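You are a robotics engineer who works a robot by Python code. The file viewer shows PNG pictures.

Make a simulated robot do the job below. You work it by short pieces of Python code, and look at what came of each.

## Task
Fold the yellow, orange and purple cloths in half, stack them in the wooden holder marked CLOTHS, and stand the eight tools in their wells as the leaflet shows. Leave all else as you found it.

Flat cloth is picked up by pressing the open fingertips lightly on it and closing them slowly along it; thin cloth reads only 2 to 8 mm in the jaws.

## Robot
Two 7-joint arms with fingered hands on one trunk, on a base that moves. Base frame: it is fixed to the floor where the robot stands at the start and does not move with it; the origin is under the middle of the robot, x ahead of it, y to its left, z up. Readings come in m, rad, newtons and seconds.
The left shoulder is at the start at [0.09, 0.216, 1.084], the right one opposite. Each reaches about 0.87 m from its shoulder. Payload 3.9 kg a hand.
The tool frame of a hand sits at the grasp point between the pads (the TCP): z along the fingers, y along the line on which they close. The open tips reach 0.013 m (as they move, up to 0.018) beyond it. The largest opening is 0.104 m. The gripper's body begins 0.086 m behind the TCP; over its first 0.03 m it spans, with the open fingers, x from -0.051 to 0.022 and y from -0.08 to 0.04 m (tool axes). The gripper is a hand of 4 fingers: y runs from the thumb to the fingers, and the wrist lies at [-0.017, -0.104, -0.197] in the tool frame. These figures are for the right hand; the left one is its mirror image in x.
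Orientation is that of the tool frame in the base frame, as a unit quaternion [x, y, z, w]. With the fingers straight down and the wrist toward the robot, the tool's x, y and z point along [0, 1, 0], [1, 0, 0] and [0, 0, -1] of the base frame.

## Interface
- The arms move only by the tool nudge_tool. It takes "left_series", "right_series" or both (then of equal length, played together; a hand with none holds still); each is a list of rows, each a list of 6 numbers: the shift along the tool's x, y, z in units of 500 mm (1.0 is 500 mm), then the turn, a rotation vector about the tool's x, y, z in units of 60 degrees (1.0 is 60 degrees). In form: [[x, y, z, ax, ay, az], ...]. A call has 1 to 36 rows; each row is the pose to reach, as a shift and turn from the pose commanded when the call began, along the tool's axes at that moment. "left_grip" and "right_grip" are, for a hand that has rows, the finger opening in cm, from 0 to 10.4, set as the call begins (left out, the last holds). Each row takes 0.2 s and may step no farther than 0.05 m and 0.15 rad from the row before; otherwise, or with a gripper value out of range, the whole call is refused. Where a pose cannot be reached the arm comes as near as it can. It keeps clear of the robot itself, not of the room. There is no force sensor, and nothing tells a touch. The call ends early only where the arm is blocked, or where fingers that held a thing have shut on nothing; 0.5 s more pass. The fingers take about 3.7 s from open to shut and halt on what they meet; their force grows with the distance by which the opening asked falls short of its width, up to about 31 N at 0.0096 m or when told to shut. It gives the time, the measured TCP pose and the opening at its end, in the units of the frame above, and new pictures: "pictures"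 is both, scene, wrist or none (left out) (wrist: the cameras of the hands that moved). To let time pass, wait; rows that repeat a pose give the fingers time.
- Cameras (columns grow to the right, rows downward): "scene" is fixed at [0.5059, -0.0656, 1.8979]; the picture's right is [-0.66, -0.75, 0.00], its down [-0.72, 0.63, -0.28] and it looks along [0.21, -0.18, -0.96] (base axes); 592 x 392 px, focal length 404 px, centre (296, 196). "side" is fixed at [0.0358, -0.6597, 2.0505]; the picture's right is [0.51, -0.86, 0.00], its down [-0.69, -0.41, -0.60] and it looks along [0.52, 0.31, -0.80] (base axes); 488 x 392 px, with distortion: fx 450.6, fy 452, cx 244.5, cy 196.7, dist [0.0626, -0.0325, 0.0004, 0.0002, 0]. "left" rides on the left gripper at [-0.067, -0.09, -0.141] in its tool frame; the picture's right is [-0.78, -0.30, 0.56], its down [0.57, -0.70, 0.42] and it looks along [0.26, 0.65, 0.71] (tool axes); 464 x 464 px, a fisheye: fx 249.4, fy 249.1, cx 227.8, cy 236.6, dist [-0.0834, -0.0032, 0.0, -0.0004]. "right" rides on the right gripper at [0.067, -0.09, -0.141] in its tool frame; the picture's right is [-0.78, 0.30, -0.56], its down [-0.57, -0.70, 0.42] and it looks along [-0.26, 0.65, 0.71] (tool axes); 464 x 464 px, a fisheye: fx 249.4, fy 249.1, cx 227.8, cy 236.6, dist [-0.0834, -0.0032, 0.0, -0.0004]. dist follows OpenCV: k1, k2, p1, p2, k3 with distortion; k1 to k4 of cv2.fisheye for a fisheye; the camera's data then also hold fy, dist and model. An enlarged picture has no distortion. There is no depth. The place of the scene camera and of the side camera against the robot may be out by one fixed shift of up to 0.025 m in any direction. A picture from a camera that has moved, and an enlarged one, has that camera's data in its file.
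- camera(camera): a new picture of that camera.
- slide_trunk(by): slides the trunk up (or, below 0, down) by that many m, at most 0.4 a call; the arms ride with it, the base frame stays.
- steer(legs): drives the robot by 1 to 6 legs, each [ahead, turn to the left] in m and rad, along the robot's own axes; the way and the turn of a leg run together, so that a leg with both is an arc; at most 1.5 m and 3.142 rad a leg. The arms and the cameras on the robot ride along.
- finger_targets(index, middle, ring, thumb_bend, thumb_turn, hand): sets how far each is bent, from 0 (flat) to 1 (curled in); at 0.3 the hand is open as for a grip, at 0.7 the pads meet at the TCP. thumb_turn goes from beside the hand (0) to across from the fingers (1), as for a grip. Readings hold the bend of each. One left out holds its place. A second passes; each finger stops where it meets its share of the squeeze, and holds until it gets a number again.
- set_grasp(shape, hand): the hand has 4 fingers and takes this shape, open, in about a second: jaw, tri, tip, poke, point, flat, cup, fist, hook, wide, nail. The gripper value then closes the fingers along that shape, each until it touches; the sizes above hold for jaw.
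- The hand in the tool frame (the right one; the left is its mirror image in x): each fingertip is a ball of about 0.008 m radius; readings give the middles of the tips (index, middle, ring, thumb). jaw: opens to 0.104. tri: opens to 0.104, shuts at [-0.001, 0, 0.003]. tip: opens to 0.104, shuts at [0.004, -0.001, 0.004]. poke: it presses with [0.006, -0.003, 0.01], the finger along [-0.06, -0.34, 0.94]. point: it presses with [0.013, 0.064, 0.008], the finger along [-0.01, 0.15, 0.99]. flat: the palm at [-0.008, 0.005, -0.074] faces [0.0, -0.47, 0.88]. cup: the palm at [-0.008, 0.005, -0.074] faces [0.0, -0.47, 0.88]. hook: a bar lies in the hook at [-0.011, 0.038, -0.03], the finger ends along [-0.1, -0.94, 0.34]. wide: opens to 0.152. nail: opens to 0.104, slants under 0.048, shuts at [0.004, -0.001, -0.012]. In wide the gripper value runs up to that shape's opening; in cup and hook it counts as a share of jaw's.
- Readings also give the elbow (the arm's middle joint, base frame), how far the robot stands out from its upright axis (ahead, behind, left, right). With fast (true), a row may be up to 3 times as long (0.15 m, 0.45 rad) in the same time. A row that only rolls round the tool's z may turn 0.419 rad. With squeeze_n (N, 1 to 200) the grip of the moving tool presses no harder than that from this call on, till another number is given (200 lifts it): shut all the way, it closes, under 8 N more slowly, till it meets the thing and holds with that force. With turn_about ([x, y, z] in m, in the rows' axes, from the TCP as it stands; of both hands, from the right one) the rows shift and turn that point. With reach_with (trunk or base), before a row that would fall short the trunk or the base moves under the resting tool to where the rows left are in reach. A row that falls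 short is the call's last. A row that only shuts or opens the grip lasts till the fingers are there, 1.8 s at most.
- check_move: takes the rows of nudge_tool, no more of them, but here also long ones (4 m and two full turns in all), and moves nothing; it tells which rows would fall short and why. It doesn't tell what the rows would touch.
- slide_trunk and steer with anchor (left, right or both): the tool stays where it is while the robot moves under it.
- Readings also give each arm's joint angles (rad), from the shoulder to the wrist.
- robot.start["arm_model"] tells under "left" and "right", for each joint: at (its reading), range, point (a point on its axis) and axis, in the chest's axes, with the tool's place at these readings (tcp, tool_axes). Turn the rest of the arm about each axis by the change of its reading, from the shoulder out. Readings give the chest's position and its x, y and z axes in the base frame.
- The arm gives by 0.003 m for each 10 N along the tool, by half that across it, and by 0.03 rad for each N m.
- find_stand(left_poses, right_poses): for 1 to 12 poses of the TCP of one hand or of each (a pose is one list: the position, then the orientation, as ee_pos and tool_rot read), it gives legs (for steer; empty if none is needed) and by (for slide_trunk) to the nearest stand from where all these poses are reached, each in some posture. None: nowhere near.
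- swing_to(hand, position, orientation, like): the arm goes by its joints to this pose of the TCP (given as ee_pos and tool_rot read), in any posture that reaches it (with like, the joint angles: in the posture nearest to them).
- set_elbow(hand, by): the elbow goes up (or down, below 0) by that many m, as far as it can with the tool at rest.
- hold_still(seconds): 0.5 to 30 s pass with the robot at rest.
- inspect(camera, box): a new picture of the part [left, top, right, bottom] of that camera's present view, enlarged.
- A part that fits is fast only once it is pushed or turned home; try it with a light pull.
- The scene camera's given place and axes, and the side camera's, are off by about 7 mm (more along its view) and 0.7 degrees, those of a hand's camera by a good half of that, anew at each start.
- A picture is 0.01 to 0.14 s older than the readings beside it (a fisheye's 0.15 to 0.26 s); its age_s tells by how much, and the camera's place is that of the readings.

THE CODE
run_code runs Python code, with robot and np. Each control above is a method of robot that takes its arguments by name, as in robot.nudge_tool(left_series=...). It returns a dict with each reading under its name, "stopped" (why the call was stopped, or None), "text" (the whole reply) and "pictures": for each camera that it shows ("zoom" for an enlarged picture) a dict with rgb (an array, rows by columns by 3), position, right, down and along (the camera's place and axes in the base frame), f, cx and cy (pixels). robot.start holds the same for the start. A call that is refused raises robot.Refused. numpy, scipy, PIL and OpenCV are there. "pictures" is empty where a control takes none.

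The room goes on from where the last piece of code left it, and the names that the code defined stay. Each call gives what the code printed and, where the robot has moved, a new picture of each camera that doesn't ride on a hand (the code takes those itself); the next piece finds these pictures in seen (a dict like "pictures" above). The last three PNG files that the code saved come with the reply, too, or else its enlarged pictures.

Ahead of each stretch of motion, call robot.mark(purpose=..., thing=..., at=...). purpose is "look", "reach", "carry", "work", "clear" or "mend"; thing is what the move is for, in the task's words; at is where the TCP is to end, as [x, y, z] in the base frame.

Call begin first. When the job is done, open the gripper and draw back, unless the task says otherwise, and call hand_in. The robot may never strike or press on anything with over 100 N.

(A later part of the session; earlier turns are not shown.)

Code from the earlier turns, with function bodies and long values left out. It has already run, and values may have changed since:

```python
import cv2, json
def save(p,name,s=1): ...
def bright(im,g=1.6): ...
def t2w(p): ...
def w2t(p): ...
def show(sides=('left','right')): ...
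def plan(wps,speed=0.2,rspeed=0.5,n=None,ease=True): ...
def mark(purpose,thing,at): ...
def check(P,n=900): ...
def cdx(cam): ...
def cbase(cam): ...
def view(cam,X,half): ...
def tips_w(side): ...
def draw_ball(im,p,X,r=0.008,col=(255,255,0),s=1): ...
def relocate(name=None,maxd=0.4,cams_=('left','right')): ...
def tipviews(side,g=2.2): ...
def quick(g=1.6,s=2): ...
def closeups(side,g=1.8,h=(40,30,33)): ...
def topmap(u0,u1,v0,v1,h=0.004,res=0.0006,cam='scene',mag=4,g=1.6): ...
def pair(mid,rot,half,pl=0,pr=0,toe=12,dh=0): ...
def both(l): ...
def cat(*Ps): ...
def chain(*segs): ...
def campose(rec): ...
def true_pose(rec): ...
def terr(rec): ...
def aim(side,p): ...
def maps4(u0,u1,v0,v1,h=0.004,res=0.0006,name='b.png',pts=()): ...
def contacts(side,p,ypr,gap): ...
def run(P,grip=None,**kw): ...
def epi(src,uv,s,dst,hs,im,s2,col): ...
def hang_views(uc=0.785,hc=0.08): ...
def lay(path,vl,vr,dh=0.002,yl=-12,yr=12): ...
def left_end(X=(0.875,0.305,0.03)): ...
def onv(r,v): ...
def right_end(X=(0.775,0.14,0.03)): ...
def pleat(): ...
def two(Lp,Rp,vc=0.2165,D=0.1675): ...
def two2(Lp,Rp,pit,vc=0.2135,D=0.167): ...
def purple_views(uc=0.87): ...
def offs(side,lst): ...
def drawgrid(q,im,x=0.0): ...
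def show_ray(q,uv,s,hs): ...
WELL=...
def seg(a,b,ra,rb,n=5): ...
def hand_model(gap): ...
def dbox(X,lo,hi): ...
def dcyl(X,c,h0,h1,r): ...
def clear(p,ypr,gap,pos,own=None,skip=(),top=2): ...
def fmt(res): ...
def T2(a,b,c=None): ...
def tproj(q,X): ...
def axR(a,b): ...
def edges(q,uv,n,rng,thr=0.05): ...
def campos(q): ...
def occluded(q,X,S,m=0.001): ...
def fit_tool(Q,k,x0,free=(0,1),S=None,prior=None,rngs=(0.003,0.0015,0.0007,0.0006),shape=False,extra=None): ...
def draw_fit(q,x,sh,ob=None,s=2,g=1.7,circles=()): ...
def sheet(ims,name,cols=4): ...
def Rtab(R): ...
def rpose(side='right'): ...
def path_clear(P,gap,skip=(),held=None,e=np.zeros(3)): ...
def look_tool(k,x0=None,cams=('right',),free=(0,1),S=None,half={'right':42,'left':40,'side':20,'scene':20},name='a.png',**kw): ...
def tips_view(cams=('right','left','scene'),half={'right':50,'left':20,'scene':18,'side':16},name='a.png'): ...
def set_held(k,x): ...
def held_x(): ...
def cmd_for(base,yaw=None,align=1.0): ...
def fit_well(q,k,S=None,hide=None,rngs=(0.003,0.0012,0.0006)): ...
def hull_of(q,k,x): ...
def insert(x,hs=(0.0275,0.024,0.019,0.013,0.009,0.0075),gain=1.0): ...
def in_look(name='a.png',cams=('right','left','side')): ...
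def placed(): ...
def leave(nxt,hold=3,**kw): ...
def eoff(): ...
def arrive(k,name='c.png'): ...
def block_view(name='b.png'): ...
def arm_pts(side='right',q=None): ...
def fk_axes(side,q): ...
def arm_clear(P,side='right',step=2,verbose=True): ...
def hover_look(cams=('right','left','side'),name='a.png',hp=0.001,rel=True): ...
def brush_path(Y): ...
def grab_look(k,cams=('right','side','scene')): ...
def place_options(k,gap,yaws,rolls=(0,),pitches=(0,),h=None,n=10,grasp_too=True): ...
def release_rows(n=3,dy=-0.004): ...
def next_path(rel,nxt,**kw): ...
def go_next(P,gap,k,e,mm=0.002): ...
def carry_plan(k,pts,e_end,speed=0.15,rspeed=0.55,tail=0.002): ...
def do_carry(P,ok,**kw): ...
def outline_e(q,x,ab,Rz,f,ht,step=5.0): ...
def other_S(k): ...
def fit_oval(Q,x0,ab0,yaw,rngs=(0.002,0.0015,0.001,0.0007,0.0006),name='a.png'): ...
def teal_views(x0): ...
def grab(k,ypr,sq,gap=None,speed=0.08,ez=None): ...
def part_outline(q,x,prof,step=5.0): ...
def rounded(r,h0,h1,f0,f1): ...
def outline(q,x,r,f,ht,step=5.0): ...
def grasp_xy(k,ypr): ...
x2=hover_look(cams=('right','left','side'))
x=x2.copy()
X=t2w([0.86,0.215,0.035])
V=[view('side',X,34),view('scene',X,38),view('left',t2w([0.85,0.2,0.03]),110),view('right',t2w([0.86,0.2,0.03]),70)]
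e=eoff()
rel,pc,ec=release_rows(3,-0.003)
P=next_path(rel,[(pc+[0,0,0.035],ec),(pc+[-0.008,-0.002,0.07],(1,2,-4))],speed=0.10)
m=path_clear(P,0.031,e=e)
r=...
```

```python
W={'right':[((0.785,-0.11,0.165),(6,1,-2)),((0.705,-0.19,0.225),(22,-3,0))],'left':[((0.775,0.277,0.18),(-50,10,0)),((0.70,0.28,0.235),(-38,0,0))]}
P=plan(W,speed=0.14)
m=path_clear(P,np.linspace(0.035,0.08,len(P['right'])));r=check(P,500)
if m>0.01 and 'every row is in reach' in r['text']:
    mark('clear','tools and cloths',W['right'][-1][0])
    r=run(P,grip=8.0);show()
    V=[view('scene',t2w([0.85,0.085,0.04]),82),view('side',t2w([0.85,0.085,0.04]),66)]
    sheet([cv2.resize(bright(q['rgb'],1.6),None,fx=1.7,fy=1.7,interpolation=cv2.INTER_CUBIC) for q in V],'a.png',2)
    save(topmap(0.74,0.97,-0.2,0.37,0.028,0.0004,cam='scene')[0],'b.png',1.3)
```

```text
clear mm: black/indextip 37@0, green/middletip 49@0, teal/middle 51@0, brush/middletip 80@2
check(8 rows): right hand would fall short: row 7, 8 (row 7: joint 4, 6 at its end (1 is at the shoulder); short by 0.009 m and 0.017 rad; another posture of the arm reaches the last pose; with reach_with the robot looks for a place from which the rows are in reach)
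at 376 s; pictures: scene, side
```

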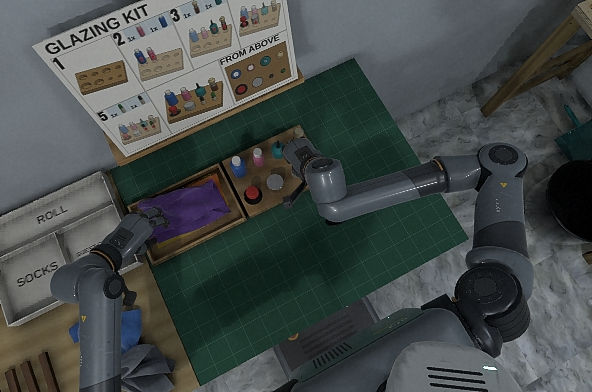

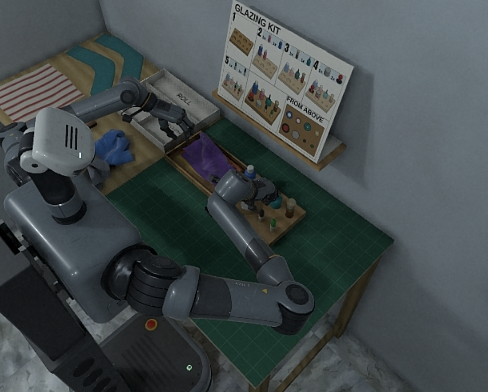

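```python
for endR in[((0.735,-0.24,0.225),(35,0,0)),((0.75,-0.27,0.225),(35,0,0)),((0.765,-0.29,0.225),(35,0,0))]:
    W={'right':[((0.79,-0.115,0.165),(8,1,-2)),endR],'left':[((0.775,0.277,0.18),(-50,10,0)),((0.71,0.28,0.235),(-40,0,0))]}
    P=plan(W,speed=0.15)
    m=path_clear(P,np.linspace(0.035,0.08,len(P['right'])));r=check(P,500)
    if m>0.01 and 'every row is in reach' in r['text']:
        mark('clear','tools and cloths',W['right'][-1][0])
        r=run(P,grip=8.0);show()
        V=[view('scene',t2w([0.85,0.085,0.04]),82),view('side',t2w([0.85,0.085,0.04]),66)]
        sheet([cv2.resize(bright(q['rgb'],1.6),None,fx=1.7,fy=1.7,interpolation=cv2.INTER_CUBIC) for q in V],'a.png',2)
        save(topmap(0.74,0.97,-0.2,0.37,0.028,0.0004,cam='scene')[0],'b.png',1.3)
        break
```

```text
clear mm: black/indextip 36@0, green/middletip 48@0, teal/middle 50@0, brush/middletip 74@2, shelf/middle 112@4, leaflet/middle 143@6
check(9 rows): every row is in reach
right 9 rows; meas-cmd mm (table axes) [ 0.8 -0.6 -0.1] rot deg [-0.04 -0.11 -0.03]
left 9 rows; meas-cmd mm (table axes) [ 0.6 -0.  -0. ] rot deg [-0.13 -0.22 -0.12]
t 378.2 stopped None base [0.2654, -0.0616, -0.255] chest [0.2728 0.0047 0.3886]
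left tcp [0.7106 0.28   0.235 ] ypr [-40.1   0.3   0. ] gap 0.0783 elbow [0.34 0.51 0.33] q [-0.188, 1.339, 0.379, 2.433, 1.543, -1.216, 0.04]
    bend [0.39, 0.4, 0.95, 0.4, 0.99] tips [[-0.0104, 0.0485, 0.0033], [0.0118, 0.0476, 0.0034], [0.0298, -0.0067, -0.0545], [0.0005, -0.0484, 0.0035]]
right tcp [ 0.7358 -0.2406  0.2249] ypr [35.   0.1 -0.1] gap 0.0793 elbow [ 0.36 -0.48  0.51] q [0.689, 2.004, -0.709, 2.482, 1.653, -0.634, 0.286]
    bend [0.4, 0.4, 0.95, 0.39, 0.99] tips [[0.0112, 0.0477, 0.0035], [-0.0114, 0.0472, 0.0045], [-0.03, -0.0073, -0.0539], [0.0004, -0.0485, 0.0032]]
at 378 s; pictures: scene, side, a.png, b.png
```

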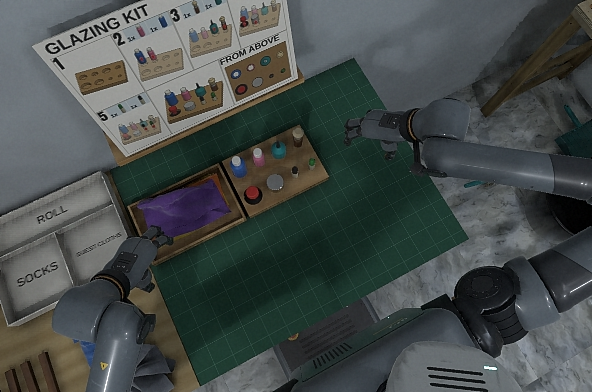

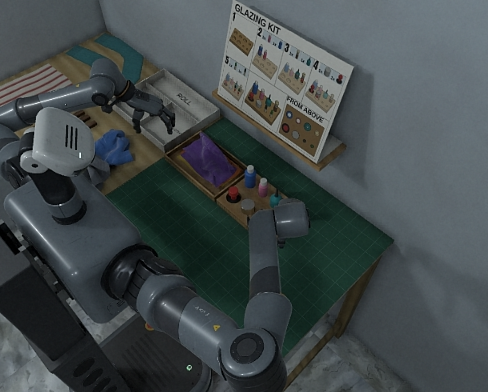

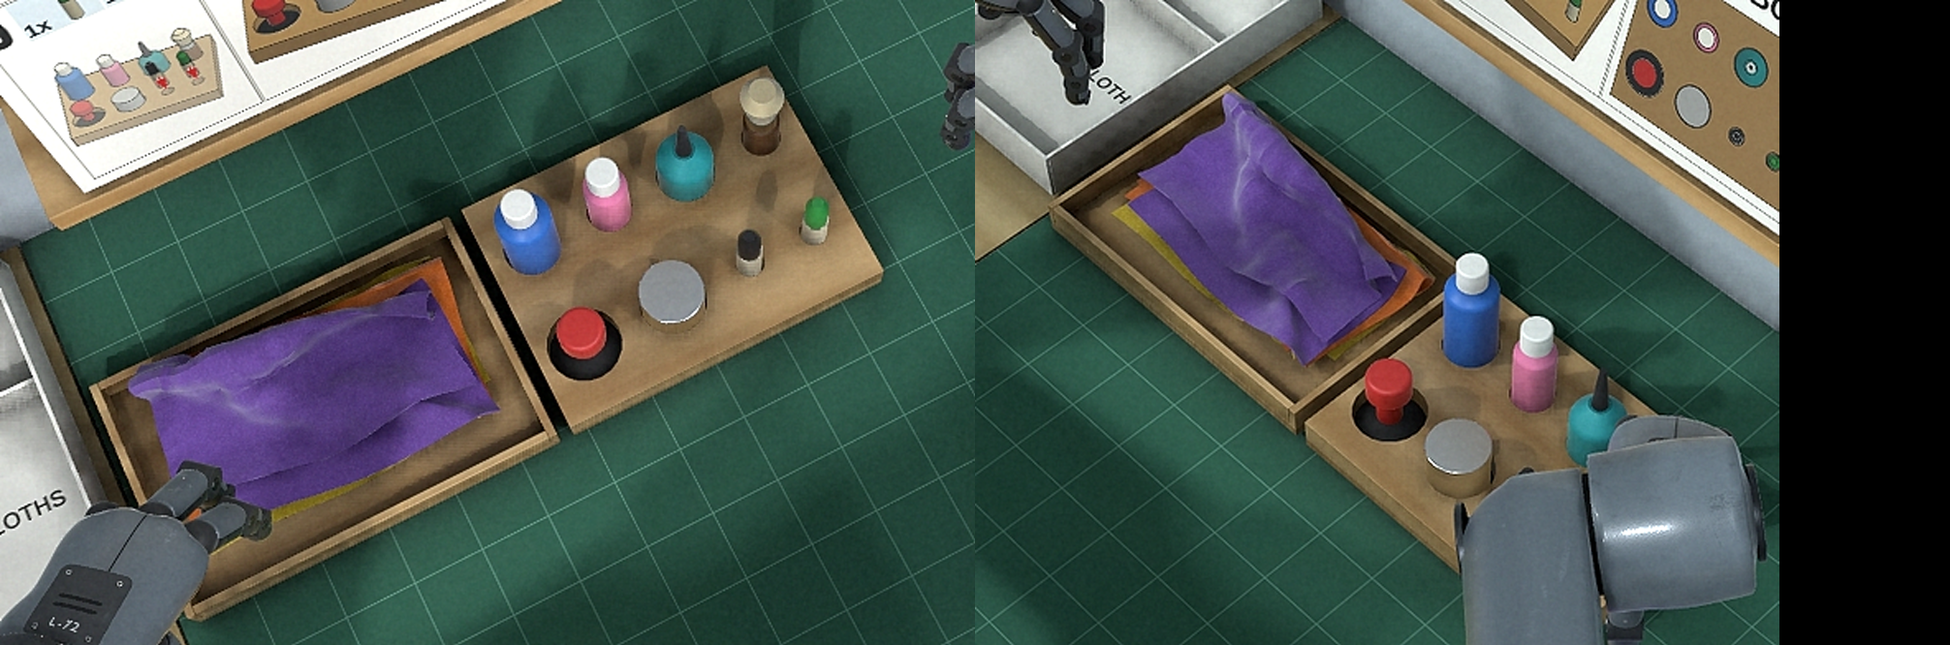

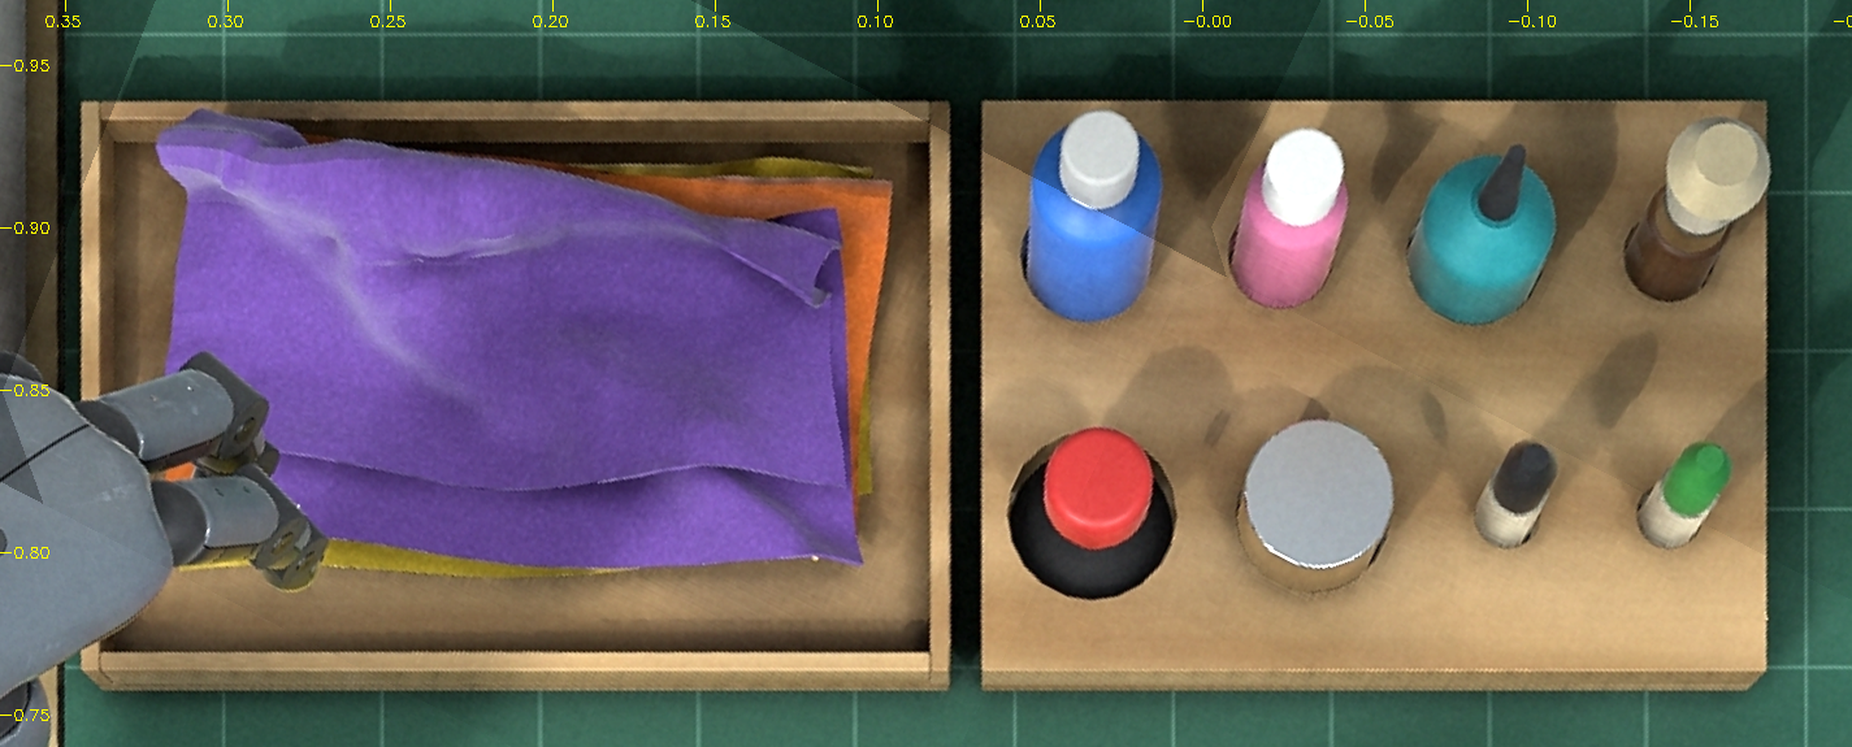

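```python
relocate(maxd=0.45)
TOP={'blue':(0.1054,0.010),'pink':(0.0888,0.010),'teal':(0.0983,0.0025),'brush':(0.0925,0.008),'red':(0.059,0.013),'grey':(0.044,0.0218),'black':(0.072,0.004),'green':(0.072,0.004)}
cs=[((*WELL[k][:2],TOP[k][0]+0.007),TOP[k][1]) for k in TOP]
ims=[draw_fit(view(c,t2w([0.852,-0.055,0.06]),hf),None,None,s=2,g=1.5,circles=cs) for c,hf in(('right',66),('left',52))]
sheet(ims,'a.png',2)
st=robot.start['pictures'];now={c:robot.camera(camera=c)['pictures'][c] for c in('scene','side')}
save(np.vstack([np.hstack([bright(st[c]['rgb'],1.4) for c in('scene','side')]),np.hstack([bright(now[c]['rgb'],1.4) for c in('scene','side')])]),'b.png',1.75)
```

```text
left pts 2763 inl 0.98 dpos(table) mm [ 1.3  1.9 -2.7] drot(table) mrad [7.1 5.5 2.6] | tool axes [ 2.3 -0.3  2.7] [ 8.8  1.9 -2.6] sd [0.17 0.11 0.05 0.28 0.44 0.09]
right pts 3779 inl 0.99 dpos(table) mm [-3.7  0.6  2.9] drot(table) mrad [ 0.4 10.2  8.4] | tool axes [ 2.6 -2.7 -2.9] [ 8.2  6.2 -8.4] sd [0.07 0.06 0.03 0.15 0.18 0.05]
at 378 s; pictures: a.png, b.png
```

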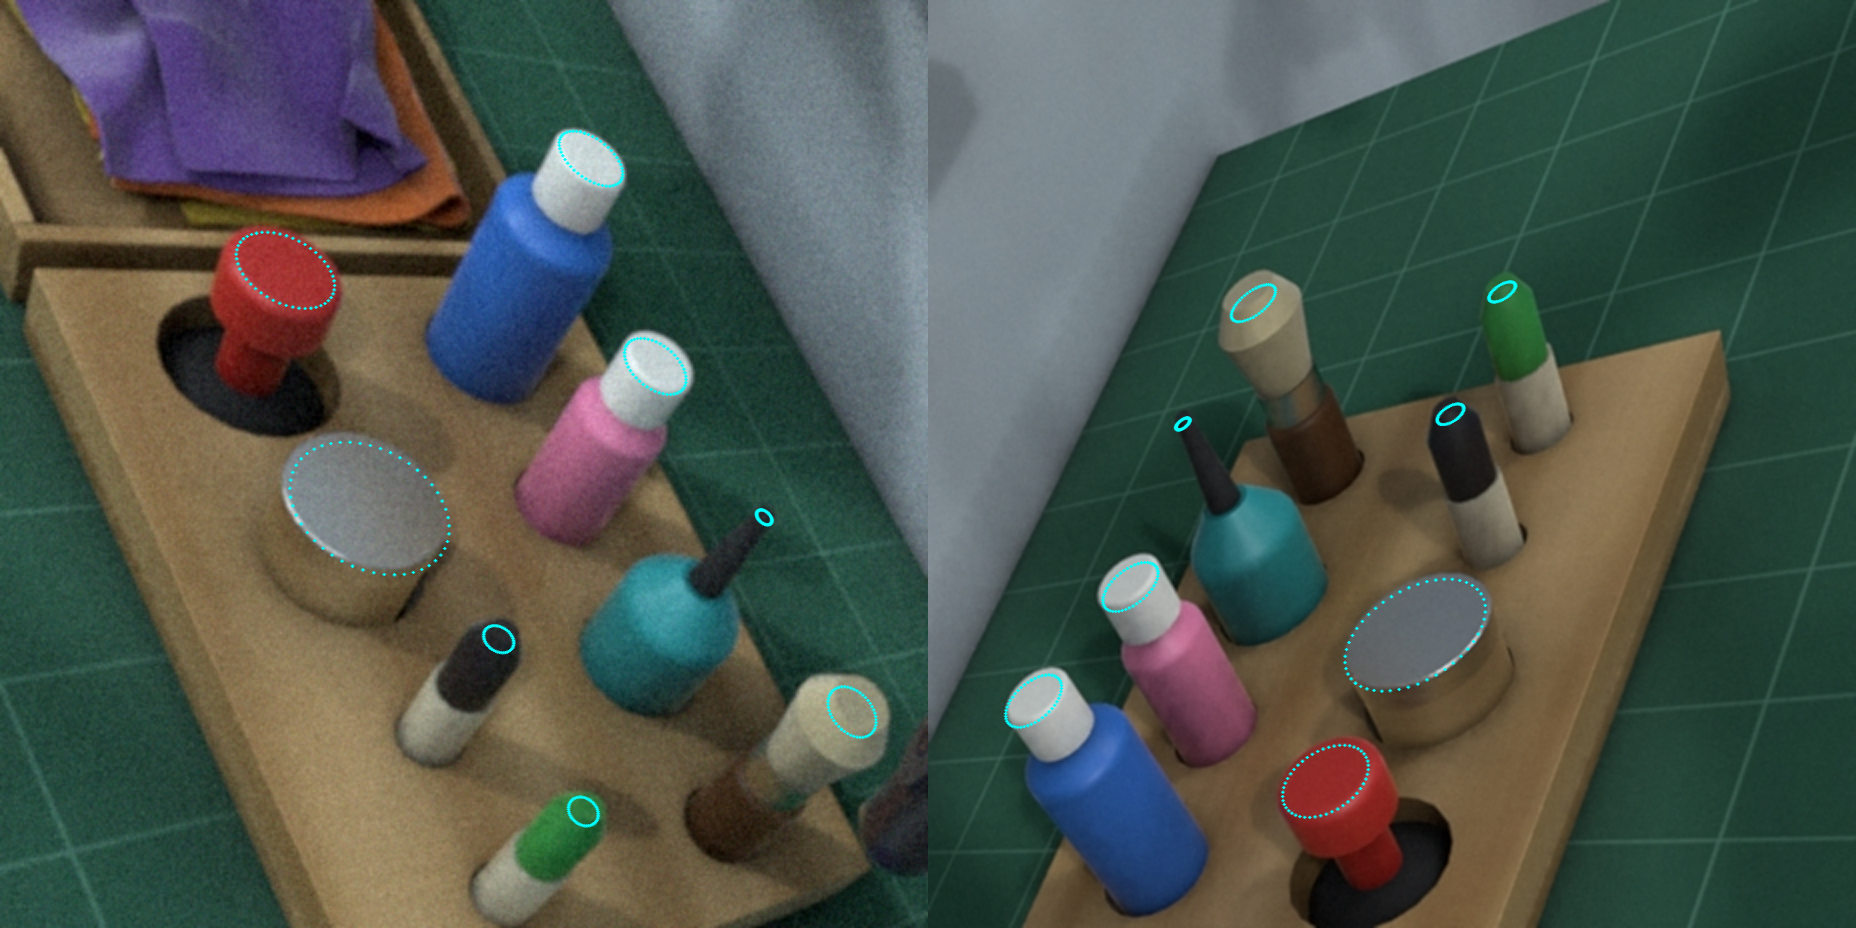

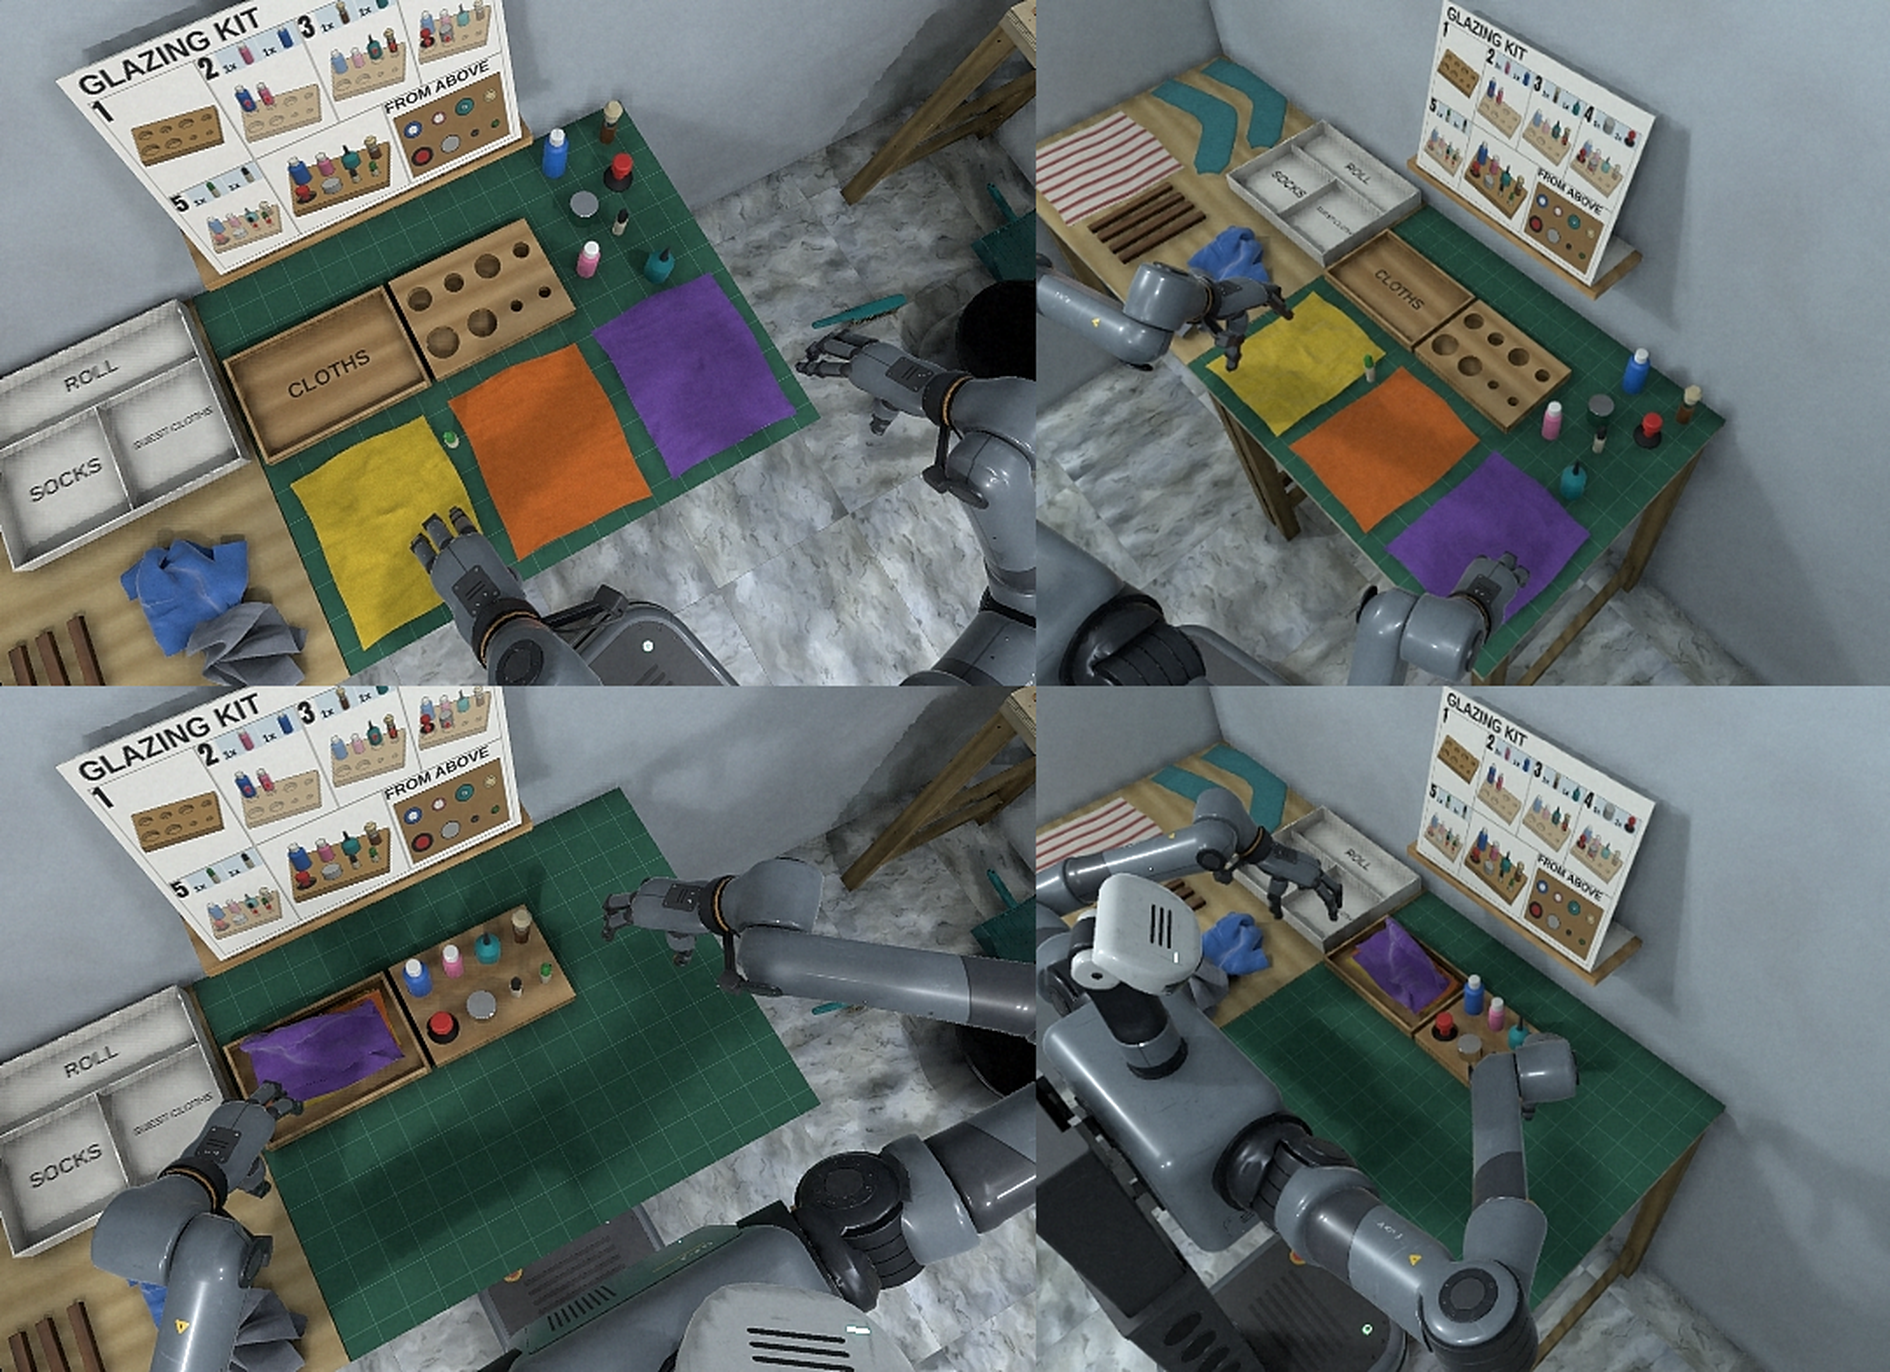

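Request:
hand_in()

```text
Handed in.
```

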